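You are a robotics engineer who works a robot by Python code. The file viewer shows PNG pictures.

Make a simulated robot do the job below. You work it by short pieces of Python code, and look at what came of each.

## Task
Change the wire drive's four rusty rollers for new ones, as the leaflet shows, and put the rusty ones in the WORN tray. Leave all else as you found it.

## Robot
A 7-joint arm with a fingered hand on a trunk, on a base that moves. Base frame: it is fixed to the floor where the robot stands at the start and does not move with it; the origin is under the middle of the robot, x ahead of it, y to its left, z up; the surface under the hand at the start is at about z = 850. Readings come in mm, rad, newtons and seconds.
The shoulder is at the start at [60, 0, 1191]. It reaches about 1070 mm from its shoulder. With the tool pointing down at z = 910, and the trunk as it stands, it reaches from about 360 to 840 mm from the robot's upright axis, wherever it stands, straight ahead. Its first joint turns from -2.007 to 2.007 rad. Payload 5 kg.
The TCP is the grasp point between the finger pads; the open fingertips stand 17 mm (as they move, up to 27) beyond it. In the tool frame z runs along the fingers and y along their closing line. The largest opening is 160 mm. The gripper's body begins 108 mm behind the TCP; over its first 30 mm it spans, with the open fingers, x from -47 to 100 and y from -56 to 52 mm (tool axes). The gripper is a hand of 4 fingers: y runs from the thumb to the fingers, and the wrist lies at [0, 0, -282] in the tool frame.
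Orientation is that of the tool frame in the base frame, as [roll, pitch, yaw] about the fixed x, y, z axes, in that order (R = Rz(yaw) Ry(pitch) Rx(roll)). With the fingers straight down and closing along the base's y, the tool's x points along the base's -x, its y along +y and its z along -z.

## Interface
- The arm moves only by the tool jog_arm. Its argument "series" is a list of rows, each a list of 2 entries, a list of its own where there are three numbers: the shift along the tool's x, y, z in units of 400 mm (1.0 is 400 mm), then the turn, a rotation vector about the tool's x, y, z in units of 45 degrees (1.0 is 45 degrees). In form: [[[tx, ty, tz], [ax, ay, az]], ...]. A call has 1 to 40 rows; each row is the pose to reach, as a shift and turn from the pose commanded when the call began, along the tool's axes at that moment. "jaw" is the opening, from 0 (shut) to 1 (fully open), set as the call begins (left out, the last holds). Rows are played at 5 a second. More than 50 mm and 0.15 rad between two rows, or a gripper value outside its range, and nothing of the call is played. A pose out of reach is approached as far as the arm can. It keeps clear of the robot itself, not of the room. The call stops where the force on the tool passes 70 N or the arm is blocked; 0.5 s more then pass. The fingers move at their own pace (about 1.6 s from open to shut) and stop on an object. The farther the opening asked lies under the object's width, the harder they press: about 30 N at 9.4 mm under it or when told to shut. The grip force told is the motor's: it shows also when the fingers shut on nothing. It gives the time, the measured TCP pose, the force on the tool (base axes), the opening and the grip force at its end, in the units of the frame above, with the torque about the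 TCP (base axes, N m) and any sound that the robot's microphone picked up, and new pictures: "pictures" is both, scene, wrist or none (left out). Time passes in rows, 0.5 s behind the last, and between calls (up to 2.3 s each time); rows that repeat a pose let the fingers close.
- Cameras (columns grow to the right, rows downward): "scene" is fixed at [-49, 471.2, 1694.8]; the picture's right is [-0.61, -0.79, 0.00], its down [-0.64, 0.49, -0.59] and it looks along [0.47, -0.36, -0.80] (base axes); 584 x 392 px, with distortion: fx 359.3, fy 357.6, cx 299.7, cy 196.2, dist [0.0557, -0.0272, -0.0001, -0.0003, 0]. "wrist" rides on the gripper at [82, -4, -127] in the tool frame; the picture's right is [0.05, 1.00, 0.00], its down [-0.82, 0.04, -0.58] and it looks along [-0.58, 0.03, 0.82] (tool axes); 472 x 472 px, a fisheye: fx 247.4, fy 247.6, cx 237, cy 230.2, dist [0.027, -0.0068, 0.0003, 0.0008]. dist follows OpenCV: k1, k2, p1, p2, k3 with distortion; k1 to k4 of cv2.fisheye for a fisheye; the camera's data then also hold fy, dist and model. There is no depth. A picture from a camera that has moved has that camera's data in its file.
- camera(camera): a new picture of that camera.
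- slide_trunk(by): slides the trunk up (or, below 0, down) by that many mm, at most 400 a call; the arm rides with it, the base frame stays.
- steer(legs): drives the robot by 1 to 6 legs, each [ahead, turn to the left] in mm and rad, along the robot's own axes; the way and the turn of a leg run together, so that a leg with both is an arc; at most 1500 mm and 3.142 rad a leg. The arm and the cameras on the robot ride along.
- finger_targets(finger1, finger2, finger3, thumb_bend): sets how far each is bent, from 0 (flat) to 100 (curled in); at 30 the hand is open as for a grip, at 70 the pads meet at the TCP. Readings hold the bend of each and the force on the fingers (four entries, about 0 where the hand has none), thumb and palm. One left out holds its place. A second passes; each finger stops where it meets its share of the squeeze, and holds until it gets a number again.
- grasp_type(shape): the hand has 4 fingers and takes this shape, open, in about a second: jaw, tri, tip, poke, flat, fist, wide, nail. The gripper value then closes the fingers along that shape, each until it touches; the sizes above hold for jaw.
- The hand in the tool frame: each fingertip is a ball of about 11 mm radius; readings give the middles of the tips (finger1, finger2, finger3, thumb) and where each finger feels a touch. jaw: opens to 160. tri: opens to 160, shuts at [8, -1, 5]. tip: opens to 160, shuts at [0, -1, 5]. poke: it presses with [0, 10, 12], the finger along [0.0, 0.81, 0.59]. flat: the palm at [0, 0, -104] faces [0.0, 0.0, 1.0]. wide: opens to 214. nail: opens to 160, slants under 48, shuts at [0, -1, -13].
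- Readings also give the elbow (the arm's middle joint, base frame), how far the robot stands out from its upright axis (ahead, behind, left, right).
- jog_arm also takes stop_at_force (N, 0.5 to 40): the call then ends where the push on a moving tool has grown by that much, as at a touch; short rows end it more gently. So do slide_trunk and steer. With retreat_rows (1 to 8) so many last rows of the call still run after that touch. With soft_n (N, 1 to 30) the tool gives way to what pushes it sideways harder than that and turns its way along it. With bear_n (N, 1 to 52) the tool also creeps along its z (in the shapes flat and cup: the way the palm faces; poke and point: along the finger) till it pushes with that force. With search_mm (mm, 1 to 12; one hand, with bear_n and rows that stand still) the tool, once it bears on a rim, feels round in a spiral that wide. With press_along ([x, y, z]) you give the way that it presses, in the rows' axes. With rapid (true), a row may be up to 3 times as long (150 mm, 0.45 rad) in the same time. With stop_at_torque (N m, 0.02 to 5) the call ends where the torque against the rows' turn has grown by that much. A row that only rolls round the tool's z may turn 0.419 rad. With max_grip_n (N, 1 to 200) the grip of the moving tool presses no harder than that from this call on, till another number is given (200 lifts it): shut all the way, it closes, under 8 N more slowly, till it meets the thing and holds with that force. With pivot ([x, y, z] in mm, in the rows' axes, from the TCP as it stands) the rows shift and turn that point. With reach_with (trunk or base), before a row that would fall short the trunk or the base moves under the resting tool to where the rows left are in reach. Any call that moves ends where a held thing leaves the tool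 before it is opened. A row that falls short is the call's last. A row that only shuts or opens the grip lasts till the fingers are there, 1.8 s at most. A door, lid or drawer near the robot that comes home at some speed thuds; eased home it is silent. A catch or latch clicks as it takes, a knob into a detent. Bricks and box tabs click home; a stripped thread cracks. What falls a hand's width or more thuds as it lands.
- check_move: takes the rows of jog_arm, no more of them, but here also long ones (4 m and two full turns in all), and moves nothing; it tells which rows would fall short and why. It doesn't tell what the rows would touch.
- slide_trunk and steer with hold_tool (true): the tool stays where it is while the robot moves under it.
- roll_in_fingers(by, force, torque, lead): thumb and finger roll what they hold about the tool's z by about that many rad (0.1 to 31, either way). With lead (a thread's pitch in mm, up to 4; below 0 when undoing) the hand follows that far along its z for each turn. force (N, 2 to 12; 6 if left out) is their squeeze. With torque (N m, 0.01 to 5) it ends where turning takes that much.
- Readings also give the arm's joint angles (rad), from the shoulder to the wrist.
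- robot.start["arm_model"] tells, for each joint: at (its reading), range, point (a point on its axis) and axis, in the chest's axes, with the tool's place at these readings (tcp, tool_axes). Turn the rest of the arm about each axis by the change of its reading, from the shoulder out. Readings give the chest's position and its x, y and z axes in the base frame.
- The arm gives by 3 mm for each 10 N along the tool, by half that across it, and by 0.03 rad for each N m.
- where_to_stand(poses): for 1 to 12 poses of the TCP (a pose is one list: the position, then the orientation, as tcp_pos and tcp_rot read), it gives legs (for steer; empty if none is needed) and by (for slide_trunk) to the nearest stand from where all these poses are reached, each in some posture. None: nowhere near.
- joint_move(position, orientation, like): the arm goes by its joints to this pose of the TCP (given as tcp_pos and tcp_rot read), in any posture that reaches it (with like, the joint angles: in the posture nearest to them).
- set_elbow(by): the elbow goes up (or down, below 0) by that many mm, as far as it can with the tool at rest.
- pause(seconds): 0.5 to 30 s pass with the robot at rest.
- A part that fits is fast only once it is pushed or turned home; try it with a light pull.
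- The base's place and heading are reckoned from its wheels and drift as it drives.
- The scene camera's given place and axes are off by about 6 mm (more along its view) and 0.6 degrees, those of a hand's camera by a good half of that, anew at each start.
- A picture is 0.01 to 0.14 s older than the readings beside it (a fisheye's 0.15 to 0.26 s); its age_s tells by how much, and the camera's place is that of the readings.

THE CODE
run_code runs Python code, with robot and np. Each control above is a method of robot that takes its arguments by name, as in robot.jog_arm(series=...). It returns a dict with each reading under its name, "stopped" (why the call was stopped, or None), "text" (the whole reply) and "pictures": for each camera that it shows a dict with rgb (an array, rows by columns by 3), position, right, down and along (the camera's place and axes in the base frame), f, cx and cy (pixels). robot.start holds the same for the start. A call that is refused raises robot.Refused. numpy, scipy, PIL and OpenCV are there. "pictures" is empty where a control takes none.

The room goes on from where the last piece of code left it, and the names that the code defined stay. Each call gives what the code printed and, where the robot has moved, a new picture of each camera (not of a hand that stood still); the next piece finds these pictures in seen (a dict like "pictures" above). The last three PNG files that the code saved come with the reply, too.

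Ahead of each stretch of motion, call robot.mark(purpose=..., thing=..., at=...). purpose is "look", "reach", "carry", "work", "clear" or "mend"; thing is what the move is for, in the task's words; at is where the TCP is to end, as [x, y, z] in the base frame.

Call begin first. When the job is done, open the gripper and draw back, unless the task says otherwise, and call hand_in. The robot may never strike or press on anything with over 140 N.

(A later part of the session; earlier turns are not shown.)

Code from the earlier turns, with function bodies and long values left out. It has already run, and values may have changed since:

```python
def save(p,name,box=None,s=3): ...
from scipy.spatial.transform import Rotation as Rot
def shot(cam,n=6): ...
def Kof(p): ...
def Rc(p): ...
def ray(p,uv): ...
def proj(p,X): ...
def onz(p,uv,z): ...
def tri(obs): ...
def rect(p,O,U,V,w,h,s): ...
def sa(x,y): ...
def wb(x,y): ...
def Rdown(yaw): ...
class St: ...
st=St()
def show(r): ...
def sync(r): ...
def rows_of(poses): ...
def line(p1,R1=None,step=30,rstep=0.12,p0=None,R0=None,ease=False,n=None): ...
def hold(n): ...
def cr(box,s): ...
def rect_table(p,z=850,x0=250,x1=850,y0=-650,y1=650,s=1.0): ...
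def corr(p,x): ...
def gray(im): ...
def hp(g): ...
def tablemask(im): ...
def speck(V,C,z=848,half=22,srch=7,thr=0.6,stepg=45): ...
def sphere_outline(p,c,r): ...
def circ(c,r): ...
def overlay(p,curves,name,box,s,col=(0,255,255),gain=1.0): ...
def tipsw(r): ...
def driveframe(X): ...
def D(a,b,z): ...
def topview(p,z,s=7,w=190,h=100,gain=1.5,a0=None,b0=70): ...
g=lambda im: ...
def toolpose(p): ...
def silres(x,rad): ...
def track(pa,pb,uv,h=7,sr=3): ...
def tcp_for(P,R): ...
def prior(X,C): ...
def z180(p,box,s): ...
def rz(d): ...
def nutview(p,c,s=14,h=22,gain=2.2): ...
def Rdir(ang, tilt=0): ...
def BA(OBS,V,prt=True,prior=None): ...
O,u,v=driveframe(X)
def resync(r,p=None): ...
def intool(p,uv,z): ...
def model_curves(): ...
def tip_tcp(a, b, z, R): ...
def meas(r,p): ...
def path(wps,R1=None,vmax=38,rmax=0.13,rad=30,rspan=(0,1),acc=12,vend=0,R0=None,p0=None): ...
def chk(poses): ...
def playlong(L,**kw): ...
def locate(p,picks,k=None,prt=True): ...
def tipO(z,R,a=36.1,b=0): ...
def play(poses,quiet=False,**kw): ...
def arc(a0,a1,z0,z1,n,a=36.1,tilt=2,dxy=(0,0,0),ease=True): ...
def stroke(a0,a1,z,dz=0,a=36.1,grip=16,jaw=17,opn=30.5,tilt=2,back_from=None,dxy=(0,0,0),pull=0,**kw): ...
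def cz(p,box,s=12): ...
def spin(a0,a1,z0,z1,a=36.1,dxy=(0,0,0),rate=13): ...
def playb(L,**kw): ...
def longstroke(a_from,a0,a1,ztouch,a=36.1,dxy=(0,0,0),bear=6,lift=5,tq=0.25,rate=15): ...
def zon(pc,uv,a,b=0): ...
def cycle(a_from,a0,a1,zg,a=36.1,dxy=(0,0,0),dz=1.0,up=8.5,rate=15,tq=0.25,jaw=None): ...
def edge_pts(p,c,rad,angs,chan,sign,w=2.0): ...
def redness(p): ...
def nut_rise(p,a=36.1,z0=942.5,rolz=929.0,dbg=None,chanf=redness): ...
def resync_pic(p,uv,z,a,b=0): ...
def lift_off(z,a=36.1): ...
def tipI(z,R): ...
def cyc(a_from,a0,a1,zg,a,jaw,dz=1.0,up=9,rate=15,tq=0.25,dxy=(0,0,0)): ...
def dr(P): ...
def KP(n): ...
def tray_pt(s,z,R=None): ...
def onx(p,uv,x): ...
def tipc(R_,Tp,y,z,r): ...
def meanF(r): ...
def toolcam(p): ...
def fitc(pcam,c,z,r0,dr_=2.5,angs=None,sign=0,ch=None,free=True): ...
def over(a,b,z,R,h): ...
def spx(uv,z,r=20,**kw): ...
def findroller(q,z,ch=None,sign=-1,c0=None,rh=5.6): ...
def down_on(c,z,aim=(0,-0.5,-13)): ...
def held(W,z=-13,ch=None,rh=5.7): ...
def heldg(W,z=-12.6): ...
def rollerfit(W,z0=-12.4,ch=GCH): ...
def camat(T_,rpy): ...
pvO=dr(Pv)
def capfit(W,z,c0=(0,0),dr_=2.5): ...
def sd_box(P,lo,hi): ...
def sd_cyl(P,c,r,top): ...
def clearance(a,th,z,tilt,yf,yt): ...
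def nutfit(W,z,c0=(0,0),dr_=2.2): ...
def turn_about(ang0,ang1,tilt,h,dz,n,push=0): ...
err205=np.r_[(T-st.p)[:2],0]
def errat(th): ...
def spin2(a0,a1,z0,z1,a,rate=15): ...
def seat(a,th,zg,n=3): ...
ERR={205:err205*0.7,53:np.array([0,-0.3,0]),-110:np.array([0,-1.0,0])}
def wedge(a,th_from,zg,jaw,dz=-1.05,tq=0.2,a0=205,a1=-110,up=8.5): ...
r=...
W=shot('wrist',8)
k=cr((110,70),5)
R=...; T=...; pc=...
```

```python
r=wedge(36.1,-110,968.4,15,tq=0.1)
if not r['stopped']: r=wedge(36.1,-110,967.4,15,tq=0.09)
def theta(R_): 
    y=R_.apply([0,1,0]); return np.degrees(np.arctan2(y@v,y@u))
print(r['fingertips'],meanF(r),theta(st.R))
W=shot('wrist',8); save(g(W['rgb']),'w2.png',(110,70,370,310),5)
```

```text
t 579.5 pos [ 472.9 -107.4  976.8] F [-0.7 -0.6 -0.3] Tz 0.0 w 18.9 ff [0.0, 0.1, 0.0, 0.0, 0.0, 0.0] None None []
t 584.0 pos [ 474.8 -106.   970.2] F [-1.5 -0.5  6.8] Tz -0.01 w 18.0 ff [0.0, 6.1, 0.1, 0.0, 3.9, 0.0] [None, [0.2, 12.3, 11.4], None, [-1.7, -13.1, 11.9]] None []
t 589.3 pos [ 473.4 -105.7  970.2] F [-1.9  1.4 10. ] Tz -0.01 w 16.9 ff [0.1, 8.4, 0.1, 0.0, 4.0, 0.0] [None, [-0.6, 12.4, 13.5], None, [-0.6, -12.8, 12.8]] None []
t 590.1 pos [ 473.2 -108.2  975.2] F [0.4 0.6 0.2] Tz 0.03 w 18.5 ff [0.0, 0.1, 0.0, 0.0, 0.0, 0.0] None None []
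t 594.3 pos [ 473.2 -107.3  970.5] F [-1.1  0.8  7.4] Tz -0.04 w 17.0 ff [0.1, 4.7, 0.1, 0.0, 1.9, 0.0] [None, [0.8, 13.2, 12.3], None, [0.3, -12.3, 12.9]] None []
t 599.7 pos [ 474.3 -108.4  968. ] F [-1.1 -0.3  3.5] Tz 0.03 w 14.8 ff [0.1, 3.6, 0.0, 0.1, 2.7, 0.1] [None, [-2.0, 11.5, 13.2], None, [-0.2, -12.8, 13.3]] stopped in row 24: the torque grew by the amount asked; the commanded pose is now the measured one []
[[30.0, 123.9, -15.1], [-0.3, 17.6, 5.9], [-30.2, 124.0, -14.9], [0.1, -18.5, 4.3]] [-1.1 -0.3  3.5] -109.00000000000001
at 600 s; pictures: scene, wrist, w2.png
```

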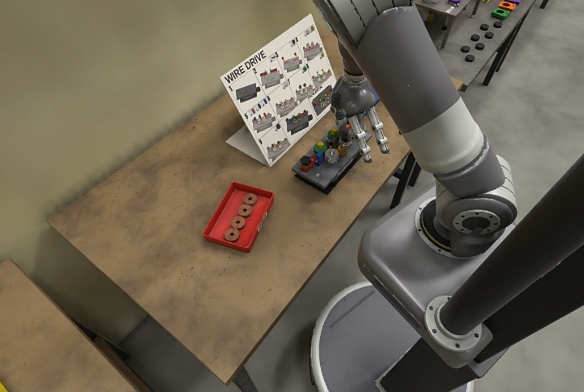

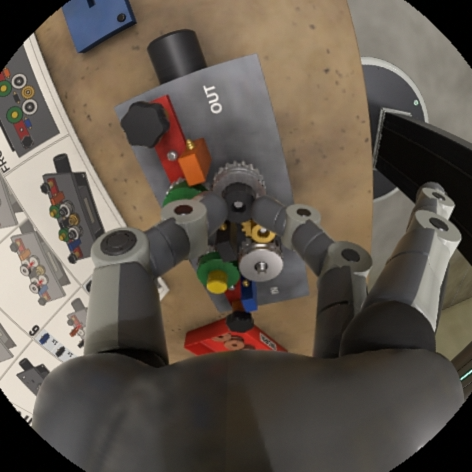

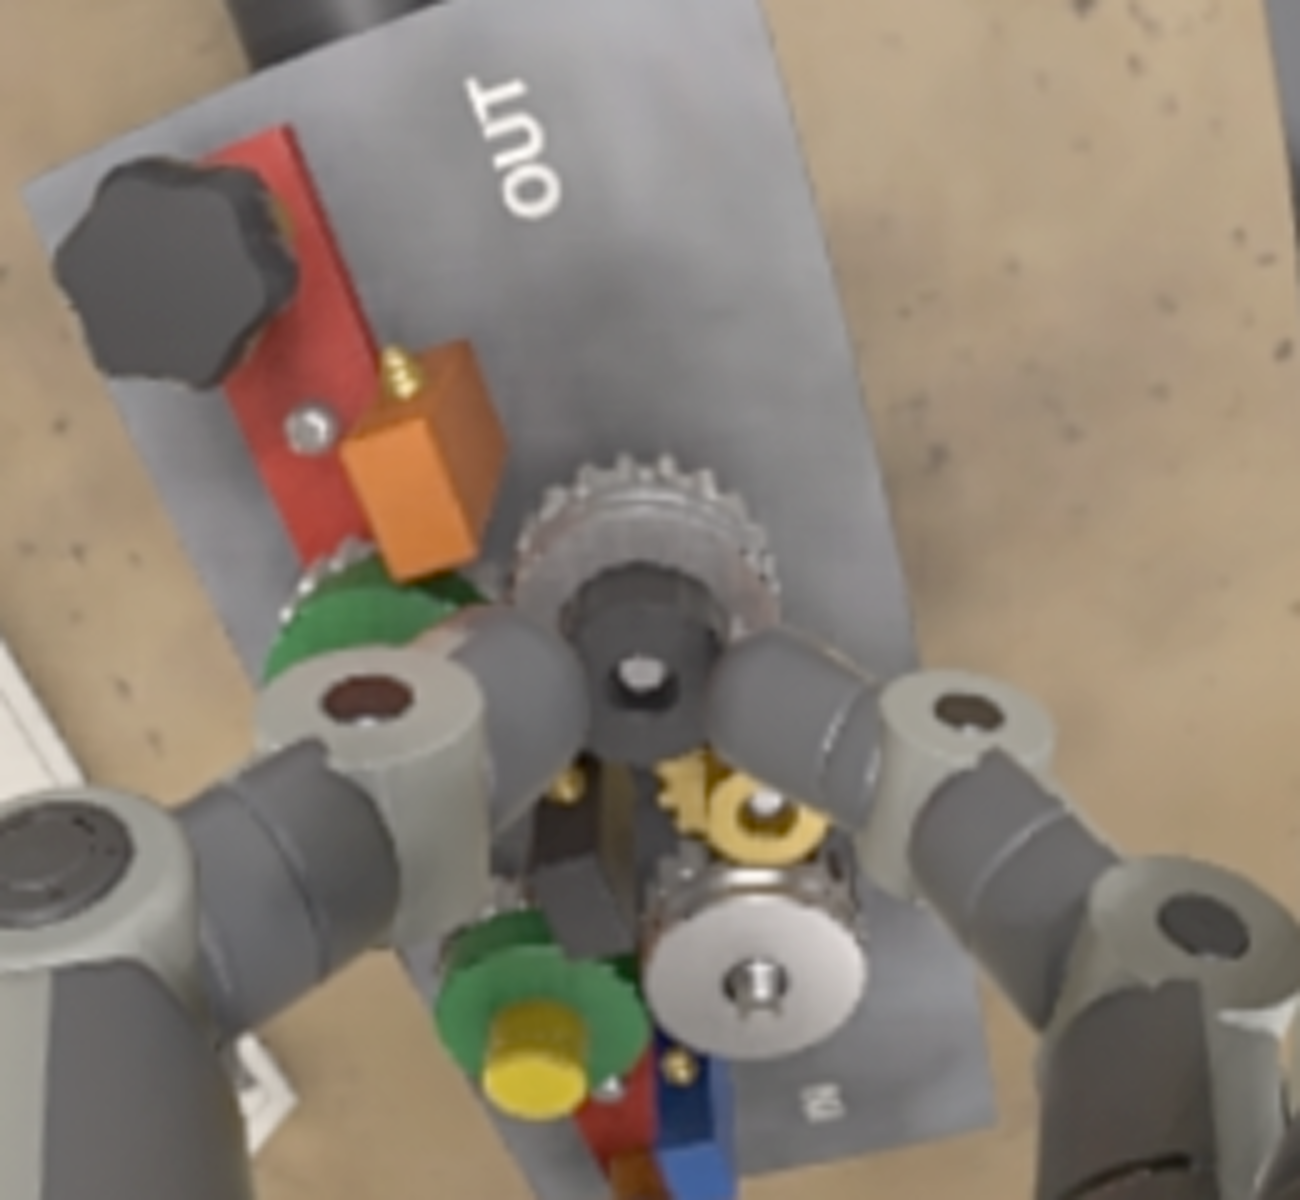

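```python
k=cr((110,70),5)
T,R,pc=locate(W,{'OUT':(514,147),'IN':(821,1103),tuple(pvO):(310,427),'yelI':(535,1081),(-36.1,0,940.4):(756,980),(80,26.3,954):(341,446),(80,14.5,954):(422,418),(60,26.3,954):(397,584),(60,14.5,954):(475,561),'hub':(768,818)},k)
print('nut top',zon(pc,k(643,678),36.1))
for zt_ in(954.4,):
    im=overlay(pc,[circ(D(36.1,0,zt_),12.3),circ(D(36.1,0,zt_),4.4),circ(D(36.1,0,zt_-14.5),12.3),circ(D(36.1,0,940.4),19.9)],'ov.png',(195,145,285,235),12,gain=2)
print(st.p, st.last['tcp_pos'])
```

```text
res [[0.7, 0.6], [0.3, 0.1], [-0.3, -0.2], [-0.1, 0.6], [0.0, 0.7], [-0.7, 0.3], [0.3, 0.1], [-0.3, -0.1], [0.8, -0.5], [-0.7, -1.4]] 
tool [ 473.54 -110.27  968.2 ] drive uv [37.51 -0.87] pic [ 475.14 -110.08  969.03] true-cmd [-0.46 -2.59  1.85] rpy [-0.24 -0.07 86.32]
nut top 952.4356503817853
[ 474.   -107.68  966.35] [474.3, -108.4, 968.0]
at 600 s; pictures: ov.png
```

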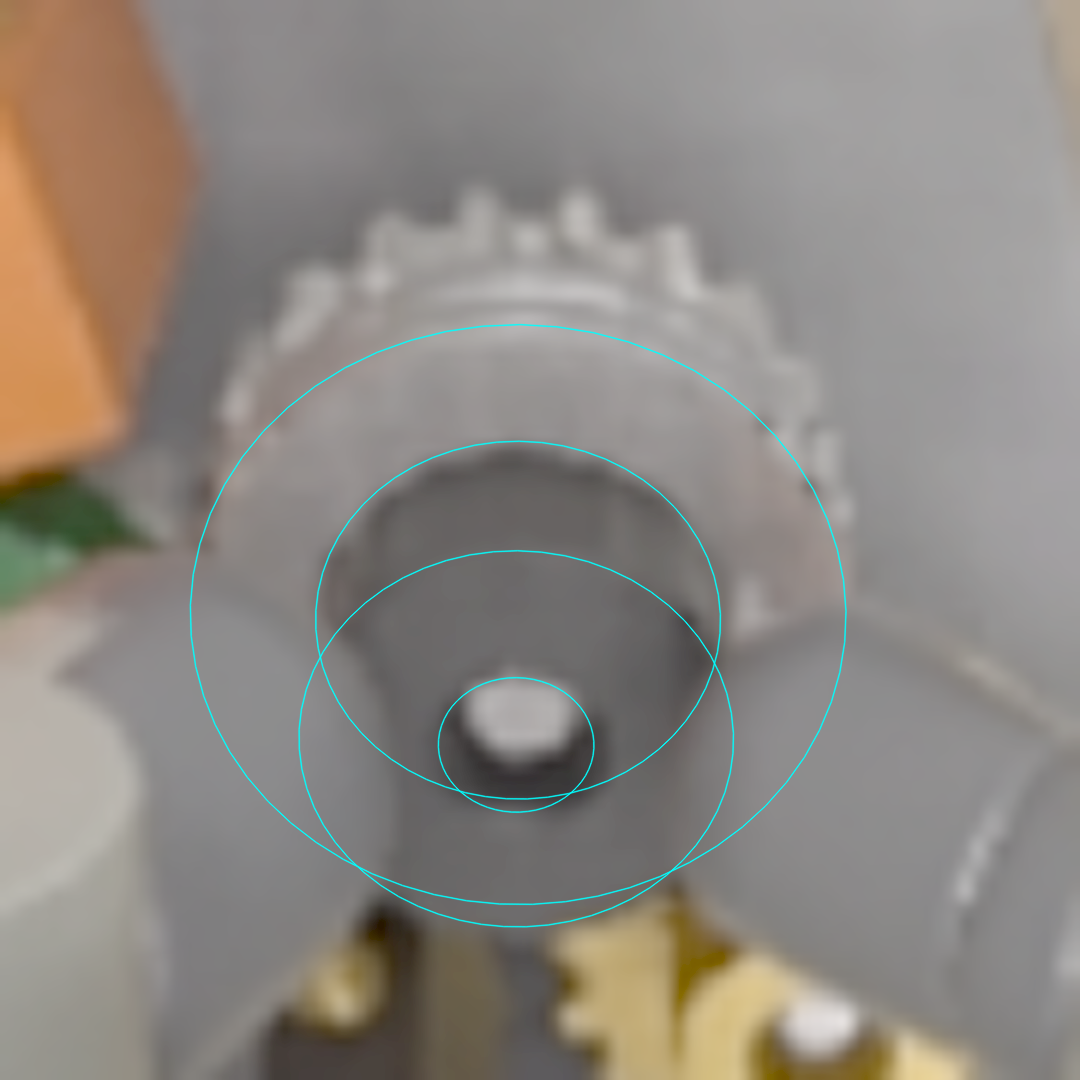

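```python
st.p=T-errat(-110)+[0,0,0.25]; st.R=R
r=wedge(36.1,-110,966.3,15,dz=-0.2,tq=0.12,a0=205,a1=125,up=9.5)
print(r['text'], theta(Rot.from_euler('xyz',r['tcp_rot'])))
W=shot('wrist',8); save(g(W['rgb']),'w2.png',(140,60,400,300),5)
```

```text
t 600.6 pos [ 473.8 -108.6  975.3] F [ 0.6 -0.2  0. ] Tz -0.02 w 19.8 ff [0.0, 0.1, 0.0, 0.0, 0.0, 0.0] None None []
t 605.0 pos [ 475.  -107.1  970.2] F [-1.3  0.6 10.8] Tz -0.01 w 16.0 ff [0.0, 9.2, 0.0, 0.1, 1.1, 0.1] [None, [1.0, 13.1, 13.1], None, [-0.4, -14.6, 12.5]] None []
t 607.3 pos [ 475.9 -107.8  967.4] F [ 1.4 -1.8  2.7] Tz 0.09 w 17.0 ff [0.0, 4.1, 0.1, 0.0, 6.1, 0.0] [None, [1.1, 13.4, 10.3], None, [1.8, -13.4, 9.5]] None []
time_s: 607.3
tcp_pos: [475.9, -107.8, 967.4]
tcp_rot: [-3.141, 0.004, 2.456]
contact_force: [1.4, -1.8, 2.7]
ft_torque: [-0.02, 0.03, 0.09]
width: 17.0
gripper_force: 0.1
shape: tip
bend: [1.0, 65.0, 2.0, 66.0]
finger forces: [0.0, 4.1, 0.1, 0.0, 6.1, 0.0]
fingertips: [[29.8, 125.3, -14.3], [-0.2, 18.9, 6.6], [-30.2, 124.0, -14.9], [0.6, -21.9, 4.7]]
touch: [-, [1.1, 13.4, 10.3], -, [1.8, -13.4, 9.5]]
joint angles: [0.108, 0.342, -0.159, 2.175, -0.105, 0.73, -1.4]
elbow: [222.7, -25.3, 1545.1]
joints allow a turn about the tool's z of: [6.283, -2.269]
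trunk travel left (down, up): [-801.0, 189.0]
robot x, y, heading: [-0.8, -3.0, 0.0]
stands out: [596.0, 302.0, 345.0, 345.0]
chest position: [-0.2, 0.7, 1192.0]
chest axes: [[1.0, 0.0, 0.0], [0.0, 1.0, 0.0001], [0.0, -0.0001, 1.0]] 125.24691268276975
at 607 s; pictures: scene, wrist, w2.png
```

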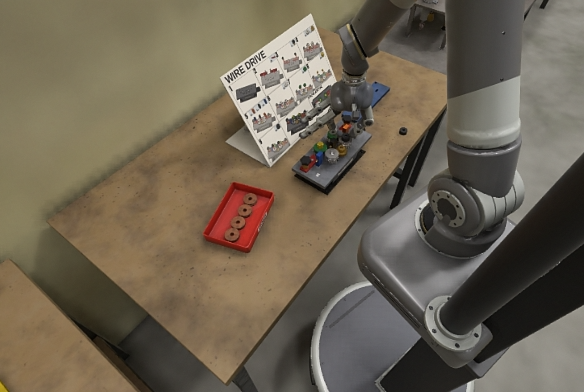

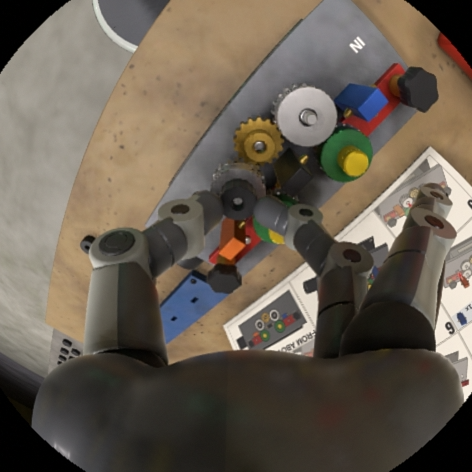

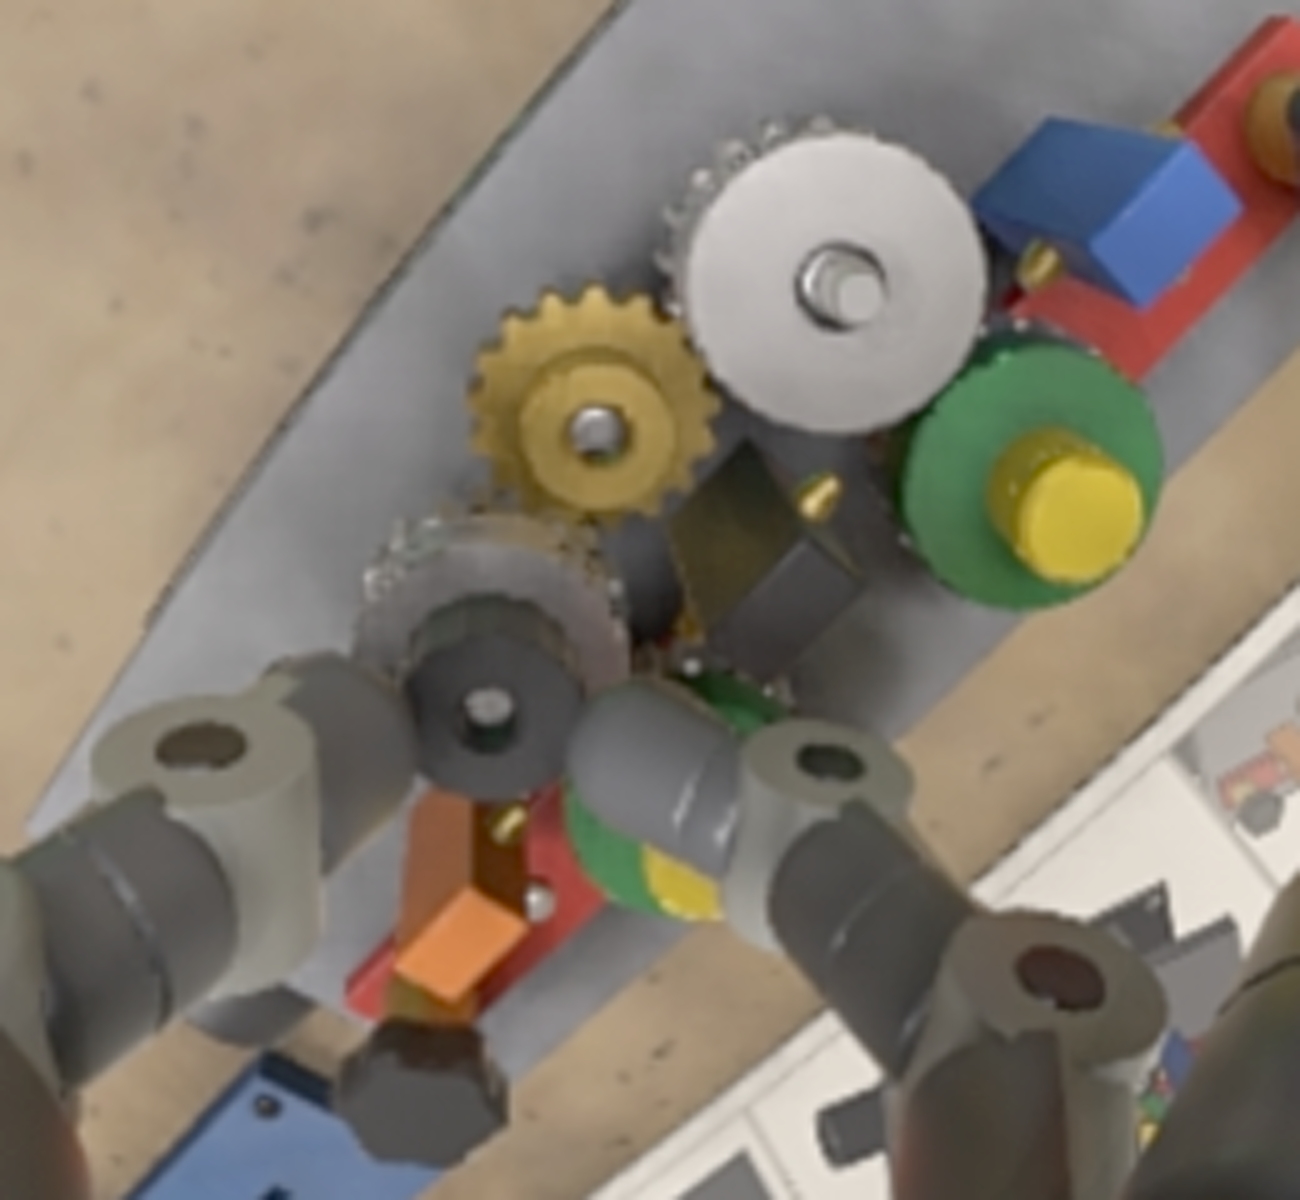

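```python
k=cr((140,60),5)
T,R,pc=locate(W,{'shI':(861,294),'hub':(597,438),'yelI':(1079,519),(-60,26.3,954):(1141,308),(-80,26.3,954):(1243,208),(60,14.5,954):(470,888),(60,26.3,954):(528,927),(80,26.3,954):(453,1004),(80,14.5,954):(395,966)},k)
print('nut top',zon(pc,k(489,717),36.1))
st.p=T-np.array(r['contact_force'])*[.15,.15,.3]
Rg=Rdir(128,4); e=tip_tcp(36.1,0,961.5,Rg)
r=play(hold(1)+line(e,Rg,n=3)+[(e,Rg)],jaw=29.5/160,quiet=True)
print(r['fingertips'])
r=play(hold(5),jaw=14/160,max_grip_n=20)
W=shot('wrist',6); save(g(W['rgb']),'w2.png',(170,140,330,290),7)
```

```text
res [[-0.4, 0.3], [0.4, 0.1], [0.5, -0.0], [-0.1, 0.8], [0.1, -0.7], [-0.2, -0.3], [0.8, -0.4], [-0.2, -0.3], [-0.8, 0.3]] 
tool [ 475.38 -109.3   966.32] drive uv [37.06  1.17] pic [ 475.24 -108.15  966.43] true-cmd [ 1.11 -1.57  0.22] rpy [ -0.23  -0.23 -39.4 ]
nut top 953.0019518401762
t 609.0 pos [ 473.7 -106.4  962.4] F [0.  0.1 0.4] Tz 0.0 w 30.8 ff [0.0, 0.1, 0.0, 0.1, 0.0, 0.1] None None []
[[29.8, 125.3, -14.3], [0.3, 25.4, 6.1], [-30.2, 124.0, -14.9], [0.7, -28.1, 3.7]]
t 611.1 pos [ 473.4 -108.1  961.2] rpy [  3.76  -0.06 -36.47] F [-1.3 -0.2  0.5] T [-0.04 -0.01  0.05] w 22.7 gf 20.1 ff [0.1, 17.3, 0.0, 0.0, 18.6, 0.0] stop None
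   | mean force: [-0.82, -0.23, 0.05]
   | touch: [-, [-0.6, 12.4, 6.6], -, [-0.2, -13.3, 4.4]]
   | joints allow a turn about the tool's z of: [6.283, -2.269]
at 611 s; pictures: scene, wrist, w2.png
```

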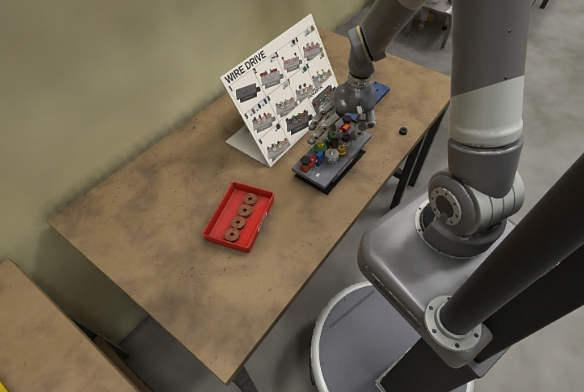

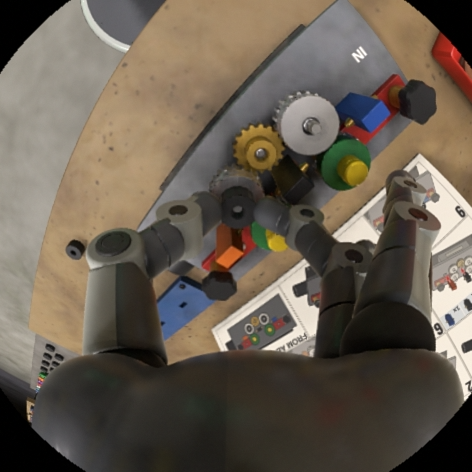

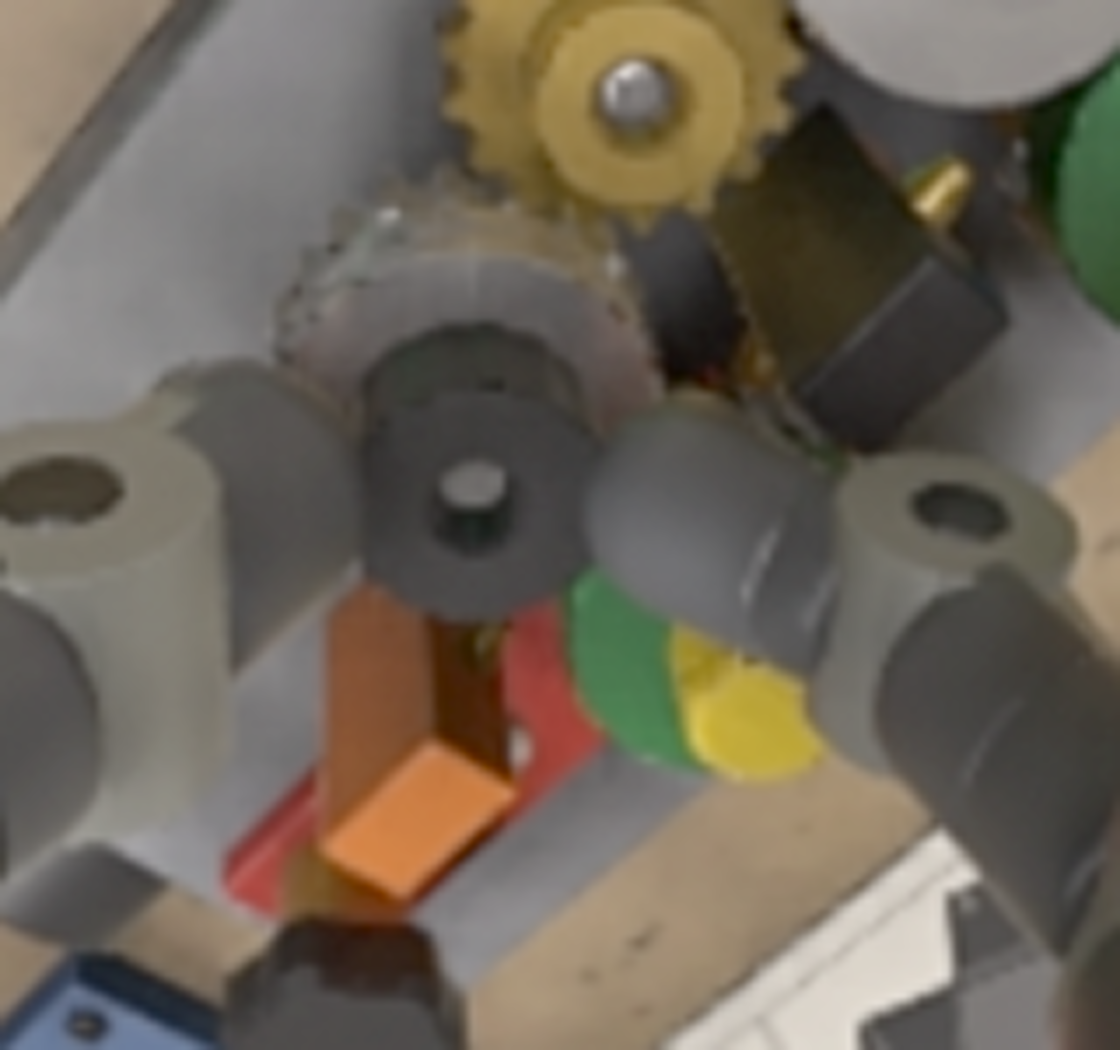

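```python
L=arc(128,107,961.5,961.4,8,a=36.1,tilt=4,ease=False)
r=play(L+[L[-1]]*2,stop_at_torque=0.3)
print(theta(Rot.from_euler('xyz',r['tcp_rot'])),r['fingertips'])
W=shot('wrist',6); save(g(W['rgb']),'w2.png',(170,140,330,290),7)
```

```text
t 613.3 pos [ 473.8 -106.   961.4] rpy [  3.82   0.   -57.67] F [-1.9  0.2 -0.3] T [ 0.   -0.02  0.12] w 21.9 gf 19.7 ff [0.1, 16.0, 0.1, 0.0, 18.0, 0.0] stop None
   | mean force: [-2.37, 0.54, -0.17]
   | touch: [-, [1.1, 12.5, 6.6], -, [-1.2, -12.6, 4.0]]
   | joints allow a turn about the tool's z of: [6.109, -2.618]
106.85510328492165 [[30.0, 99.2, 2.4], [0.6, 19.4, 5.1], [-30.2, 94.5, 5.0], [-0.5, -23.3, 3.7]]
at 613 s; pictures: scene, wrist, w2.png
```

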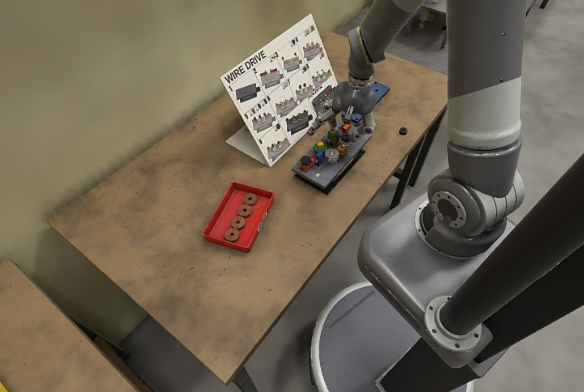

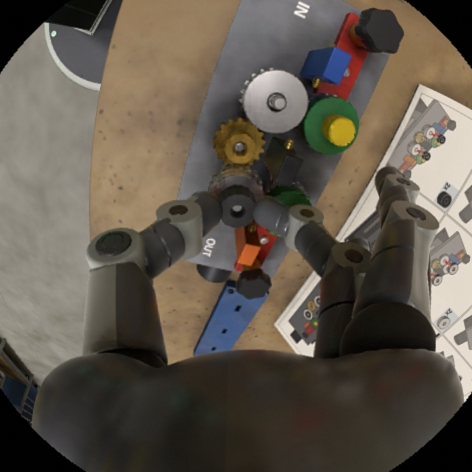

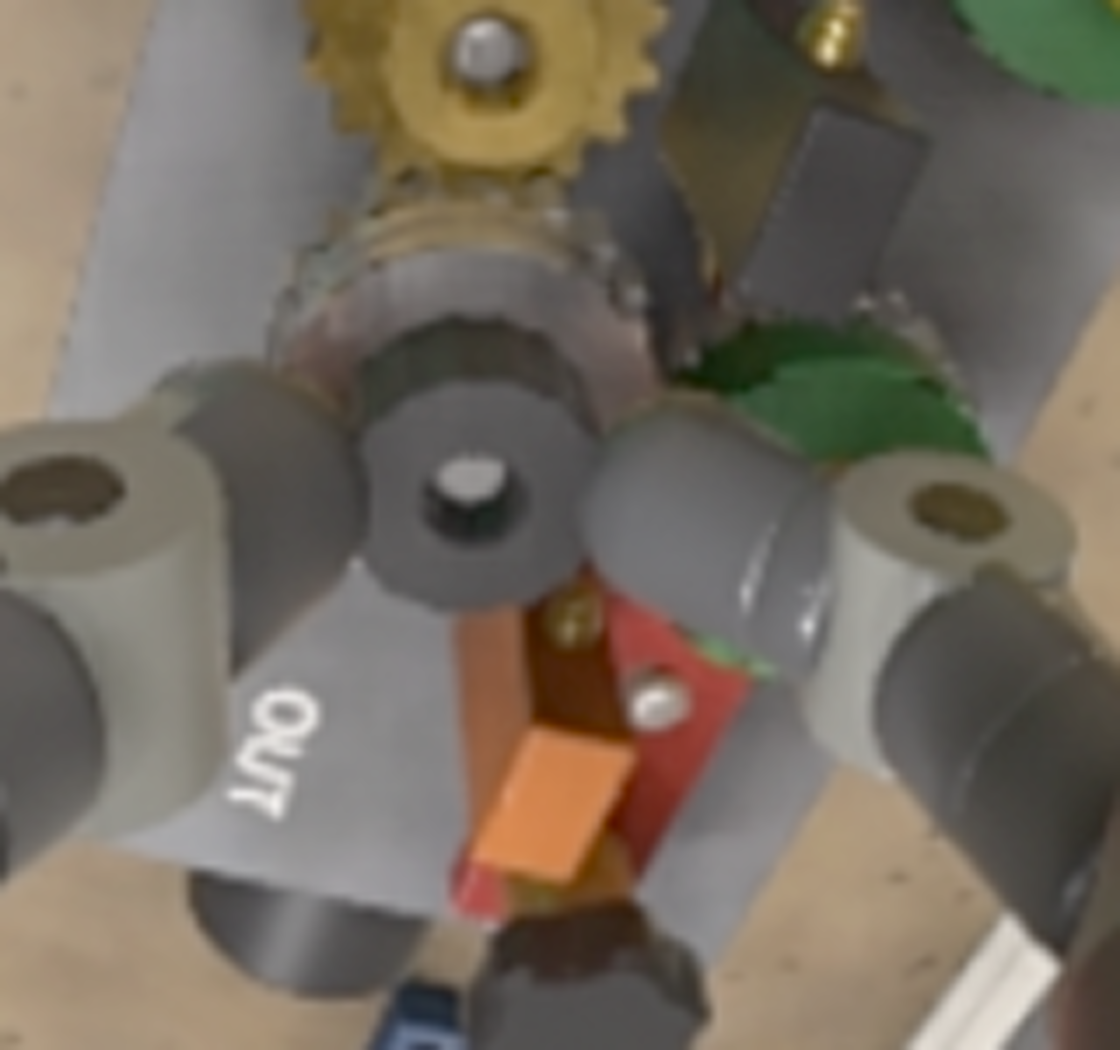

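```python
def tighten(a,a0,a1,z,tq,grip=22,dxy=(0,0,0),tilt=4):
    th=theta(st.R)
    r=play(hold(1)+arc(th,a0,st.p[2],z,3,a=a,tilt=tilt,dxy=dxy),jaw=29/160,quiet=True)
    r=play(hold(3),jaw=14/160,max_grip_n=grip,quiet=True)
    L=arc(a0,a1,z,z-0.1,9,a=a,tilt=tilt,ease=False,dxy=dxy)
    r=play(L,stop_at_torque=tq); print('theta',theta(Rot.from_euler('xyz',r['tcp_rot'])))
    return r
r=tighten(36.1,129,105,961.5,0.22,dxy=np.array([-0.3,0.1,0]))
W=shot('wrist',6); save(g(W['rgb']),'w2.png',(170,140,330,290),7)
```

```text
t 615.2 pos [ 473.9 -107.5  961.8] F [ 0.1 -0.2  0.3] Tz -0.04 w 28.2 ff [0.0, 0.1, 0.0, 0.1, 0.0, 0.0] None None []
t 617.7 pos [ 473.9 -107.4  961.3] F [-0.8  0.  -0.2] Tz 0.06 w 21.9 ff [0.0, 18.4, 0.0, 0.0, 18.9, 0.1] [None, [0.1, 12.7, 4.3], None, [1.0, -12.1, 4.0]] None []
t 620.6 pos [ 473.1 -108.3  960.8] rpy [  3.7    0.06 -53.32] F [-0.4 -0.8  0.2] T [0.02 0.01 0.25] w 21.2 gf 22.0 ff [0.0, 21.1, 0.0, 0.0, 21.9, 0.0] stop stopped in row 9: the torque grew by the amount asked; the commanded pose is now the measured one
   | touch: [-, [-0.9, 13.2, 4.9], -, [1.3, -12.9, 4.0]]
   | joints allow a turn about the tool's z of: [6.109, -2.618]
   | stopped in row 9: the torque grew by the amount asked; the commanded pose is now the measured one
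theta 111.20587648653672
at 621 s; pictures: scene, wrist, w2.png
```

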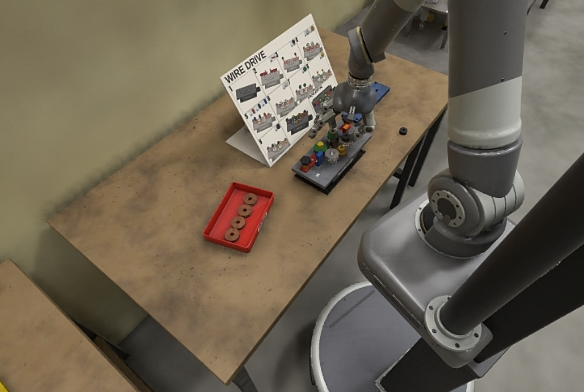

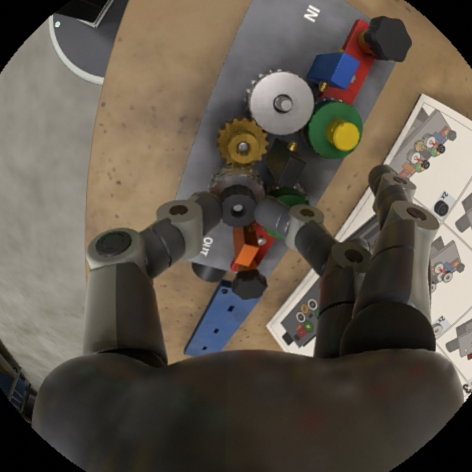

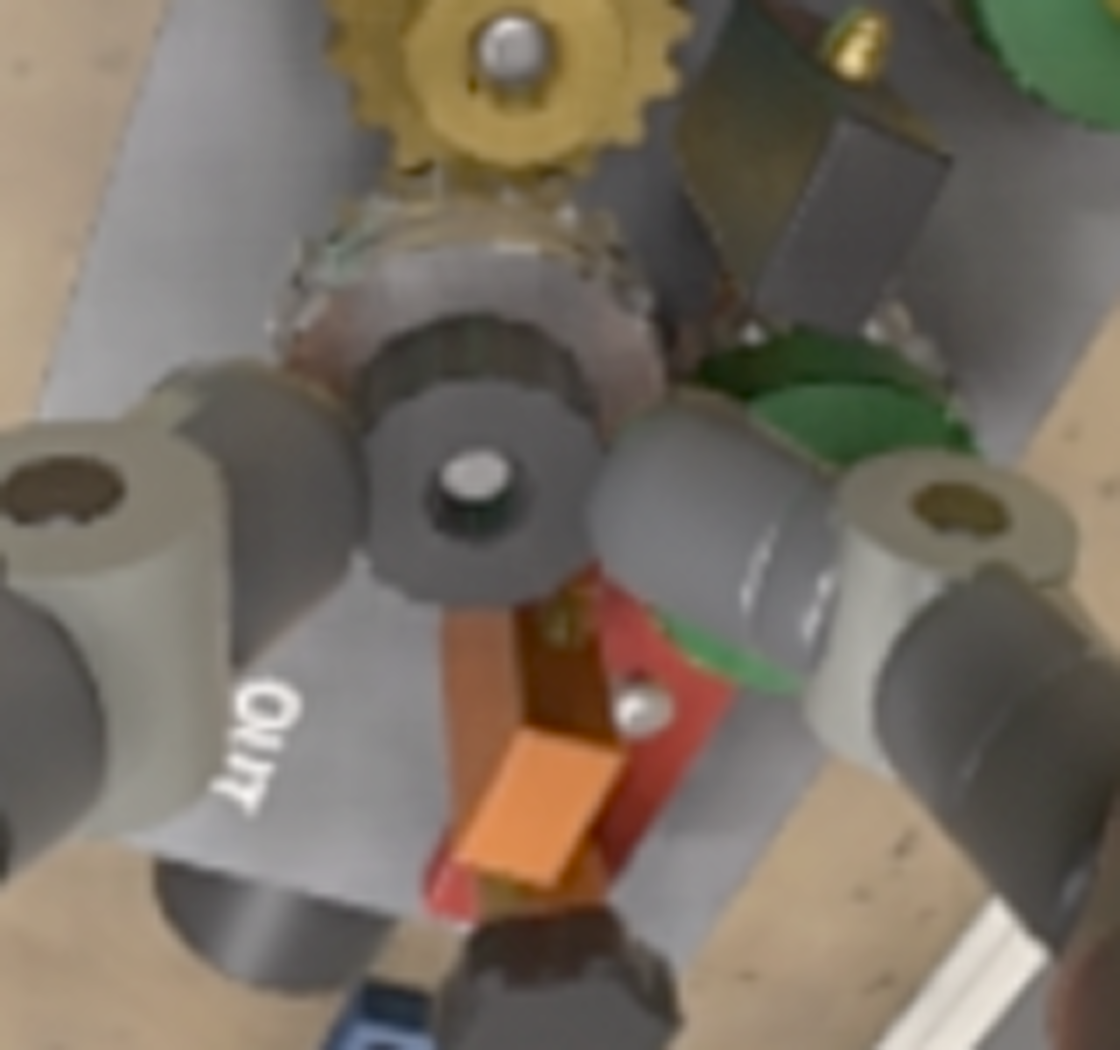

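```python
sync(r)
L=turn_about(111,104.5,4,np.array([0,-0.3,5]),0,4)
r=play(L+[L[-1]],stop_at_torque=0.12); print('theta',theta(Rot.from_euler('xyz',r['tcp_rot'])))
if r['stopped']: sync(r)
z0=st.p.copy()
r=play([(z0+[0,0,1.2],st.R)]+[(z0+[0,0,2.2],st.R)]*3)
```

```text
t 621.7 pos [ 473.2 -108.6  961.1] rpy [  3.64  -0.06 -59.51] F [-0.1 -0.6  0. ] T [-0.01  0.01  0.27] w 21.6 gf 22.1 ff [0.0, 20.3, 0.0, 0.0, 21.9, 0.0] stop None
   | touch: [-, [0.7, 13.0, 6.7], -, [-0.3, -13.7, 4.6]]
   | joints allow a turn about the tool's z of: [6.109, -2.793]
theta 105.02528685009811
t 622.7 pos [ 473.2 -106.8  962.7] rpy [  3.64  -0.11 -59.62] F [ 0.1 -1.4 -2.8] T [-0.01  0.01  0.27] w 21.0 gf 22.1 ff [0.0, 18.8, 0.0, 0.1, 20.4, 0.1] stop None
   | mean force: [0.66, -1.55, -2.47]
   | touch: [-, [1.3, 13.2, 6.4], -, [0.2, -13.6, 3.9]]
   | joints allow a turn about the tool's z of: [6.109, -2.793]
at 623 s; pictures: scene, wrist
```

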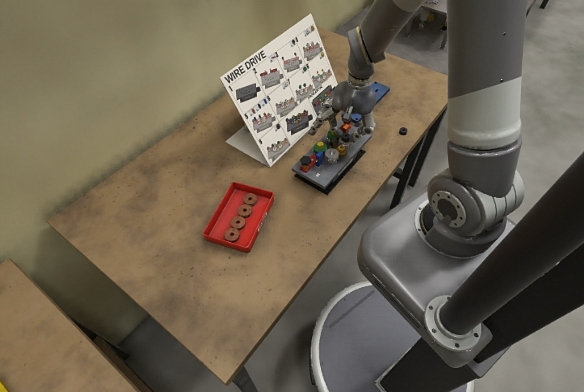

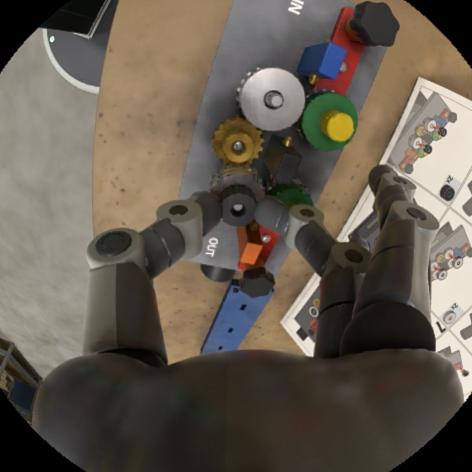

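```python
W=shot('wrist',6); c=onz(toolcam(W),np.array([237.3,210.4]),7.5); print(c)
# put the command chain back on the shaft's axis
e=tip_tcp(36.1,0,962.9,Rdir(104.8,4)); st.p=e+np.array([0,0.2,0]); 
r=tighten(36.1,128,107,961.3,0.31,grip=26)
print(r['fingertips'])
W=shot('wrist',6); save(g(W['rgb']),'w2.png',(170,140,330,290),7)
```

```text
[-0.8  -0.46  7.5 ]
t 625.1 pos [ 473.  -106.7  961.4] F [ 0.  -0.4  0.4] Tz 0.0 w 29.6 ff [0.0, 0.1, 0.0, 0.0, 0.1, 0.0] None None []
t 626.8 pos [ 472.4 -107.   960.8] F [-0.2 -0.4  0. ] Tz -0.07 w 21.9 ff [0.0, 22.0, 0.1, 0.0, 23.2, 0.0] [None, [1.4, 11.6, 5.9], None, [-1.8, -13.3, 3.8]] None []
t 628.6 pos [ 472.3 -107.1  960.8] rpy [  4.16  -0.06 -46.33] F [-0.4 -0.5  0.4] T [ 0.01 -0.03  0.3 ] w 21.9 gf 26.4 ff [0.1, 23.7, 0.0, 0.0, 23.4, 0.1] stop stopped in row 5: the torque grew by the amount asked; the commanded pose is now the measured one
   | touch: [-, [0.2, 12.0, 5.8], -, [0.6, -13.2, 4.3]]
   | joints allow a turn about the tool's z of: [6.283, -2.443]
   | stopped in row 5: the torque grew by the amount asked; the commanded pose is now the measured one
theta 118.20383420191301
[[30.5, 94.9, 4.8], [-0.2, 19.3, 5.6], [-30.3, 95.0, 3.8], [-0.1, -22.3, 2.3]]
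at 629 s; pictures: scene, wrist, w2.png
```

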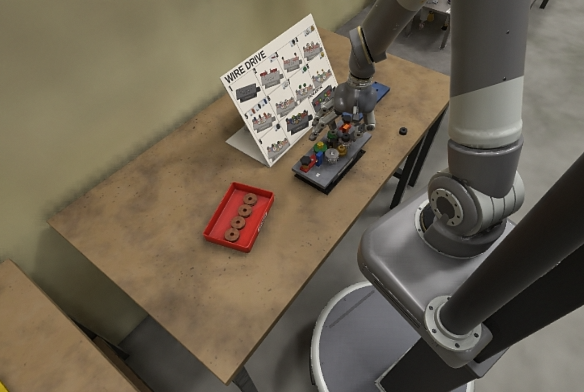

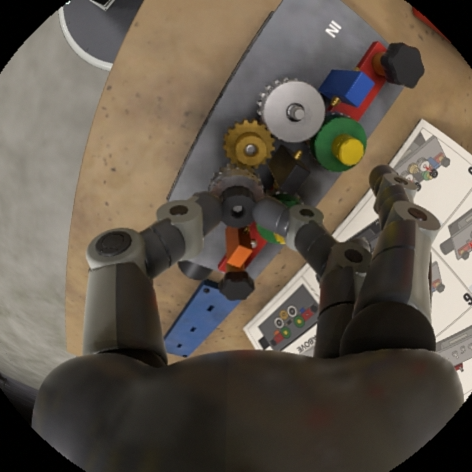

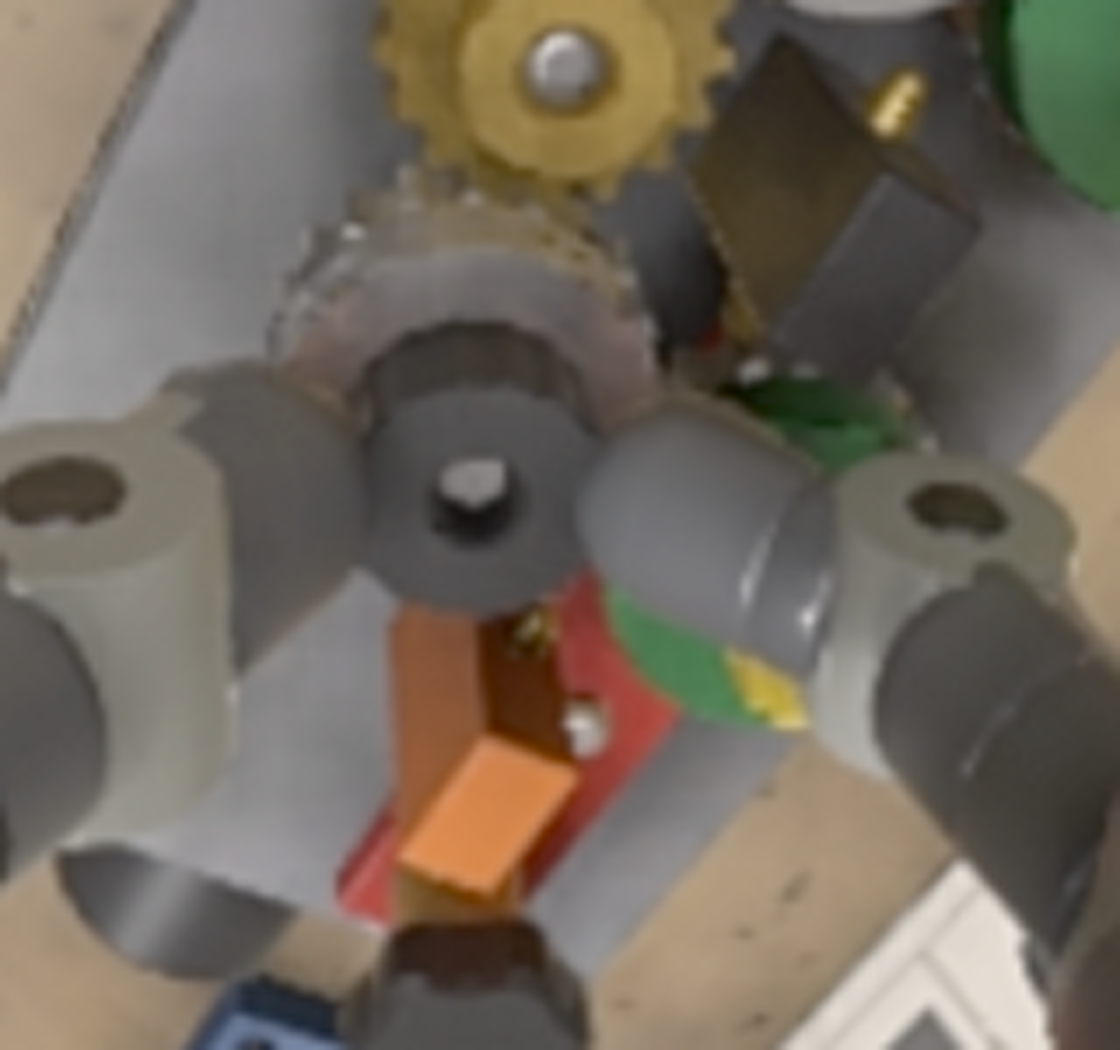

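```python
sync(r)
L=turn_about(118.2,108.5,4,np.array([0,-0.3,5]),0,5)
r=play(L+[L[-1]],stop_at_torque=0.09); print('theta',theta(Rot.from_euler('xyz',r['tcp_rot'])))
if r['stopped']: sync(r)
robot.mark(purpose='clear',thing='thumb nut on the OUT shaft',at=(st.p+[0,0,30]).round(1).tolist())
r=play(hold(2)+[(st.p+[0,0,4],st.R)],jaw=29/160,quiet=True)
nI=np.array([440.5,-349.2,0]); Rq=Rdir(85,2.2)
robot.mark(purpose='reach',thing='thumb nut for the IN shaft',at=(nI+[0,0,870]).tolist())
L=path([np.r_[st.p[:2],994],nI+[0,0,980],nI+[0,0,892]],Rq,rad=28,vmax=38,acc=12,rspan=(0.15,0.8))
r=play(L+[L[-1]]*2,jaw=33/160)
W=shot('wrist',8); save(g(W['rgb']),'w2.png',(200,160,280,230),12)
```

```text
t 629.7 pos [ 472.6 -107.4  961.1] rpy [  4.39  -0.11 -49.31] F [ 0.2 -0.9 -0.3] T [ 0.02 -0.01  0.31] w 21.9 gf 26.0 ff [0.0, 24.0, 0.0, 0.0, 24.7, 0.1] stop stopped in row 4: the torque grew by the amount asked; the commanded pose is now the measured one
   | touch: [-, [-1.8, 13.1, 6.6], -, [1.0, -13.1, 3.5]]
   | joints allow a turn about the tool's z of: [6.283, -2.443]
   | stopped in row 4: the torque grew by the amount asked; the commanded pose is now the measured one
theta 115.22908116283578
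t 631.2 pos [ 473.3 -105.6  964.9] F [ 0.4  0.2 -0.3] Tz 0.01 w 27.7 ff [0.0, 0.1, 0.1, 0.0, 0.0, 0.0] None None []
t 634.2 pos [ 440.2 -348.6  893.6] rpy [  2.21   0.17 -80.02] F [-0.4  0.5  0.1] T [ 0.02 -0.03  0.01] w 33.5 gf 0.0 ff [0.1, 0.0, 0.0, 0.0, 0.1, 0.0] stop None
   | mean force: [-0.12, -0.05, -0.48]
   | joints allow a turn about the tool's z of: [5.76, -2.443]
at 634 s; pictures: scene, wrist, w2.png
```

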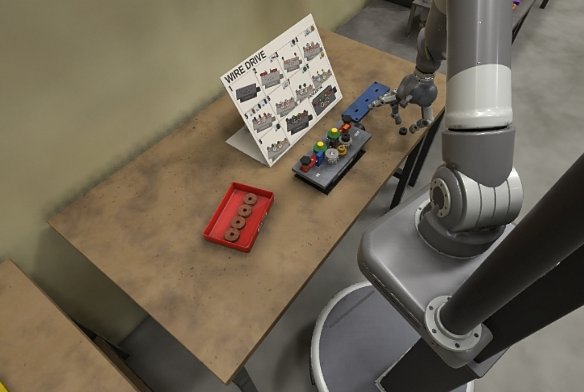

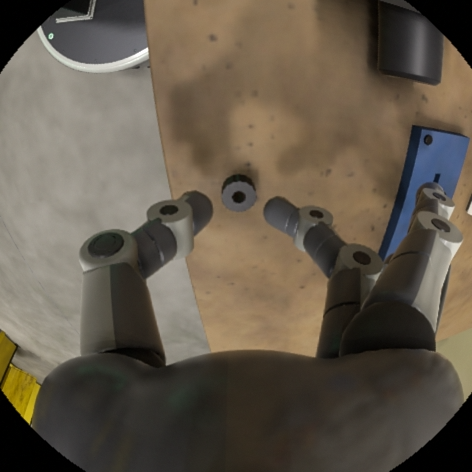

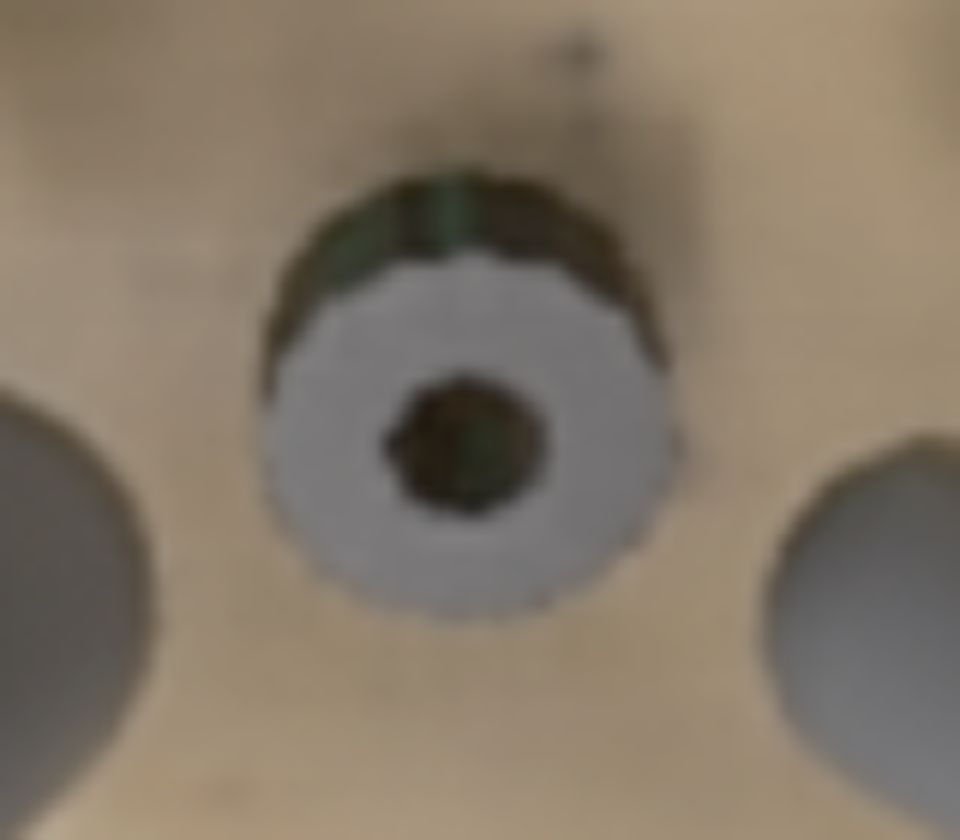

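```python
print(ERR)
print(st.p, st.R.as_euler('xyz'))
```

```text
{205: array([-0.56, -1.68,  0.  ]), 53: array([ 0. , -0.3,  0. ]), -110: array([ 0., -1.,  0.])}
[ 440.5 -349.2  892. ] [3.1  0.   1.75]
at 634 s; pictures: none, as the robot has not moved
```

```python
W=shot('wrist')
r=st.last
print(r['tcp_pos'],r['joints'] if 'joints' in r else list(r.keys()))
zt=r['tcp_pos'][2]-864.5
c=onz(toolcam(W),np.array(cr((200,160),12)(467,446)),zt); print(c)
c2=nutfit(W,zt,c[:2]); print(c2)
overlay(toolcam(W),[circ([c2[0],c2[1],zt],4.7),circ([c2[0],c2[1],zt],11)],'a.png',(180,140,300,260),7)
save(W,'b.png',None,2)
```

```text
[440.2, -348.6, 893.6] ['stopped', 'text', 'time_s', 'tcp_pos', 'tcp_rot', 'contact_force', 'mean force', 'ft_torque', 'width', 'gripper_force', 'shape', 'bend', 'finger forces', 'fingertips', 'joint angles', 'elbow', "joints allow a turn about the tool's z of", 'trunk travel left (down, up)', 'robot x, y, heading', 'stands out', 'chest position', 'chest axes', 'pictures']
[-2.01  0.35 29.1 ]
[-2.1   0.36  4.92  0.12]
at 634 s; pictures: a.png, b.png
```

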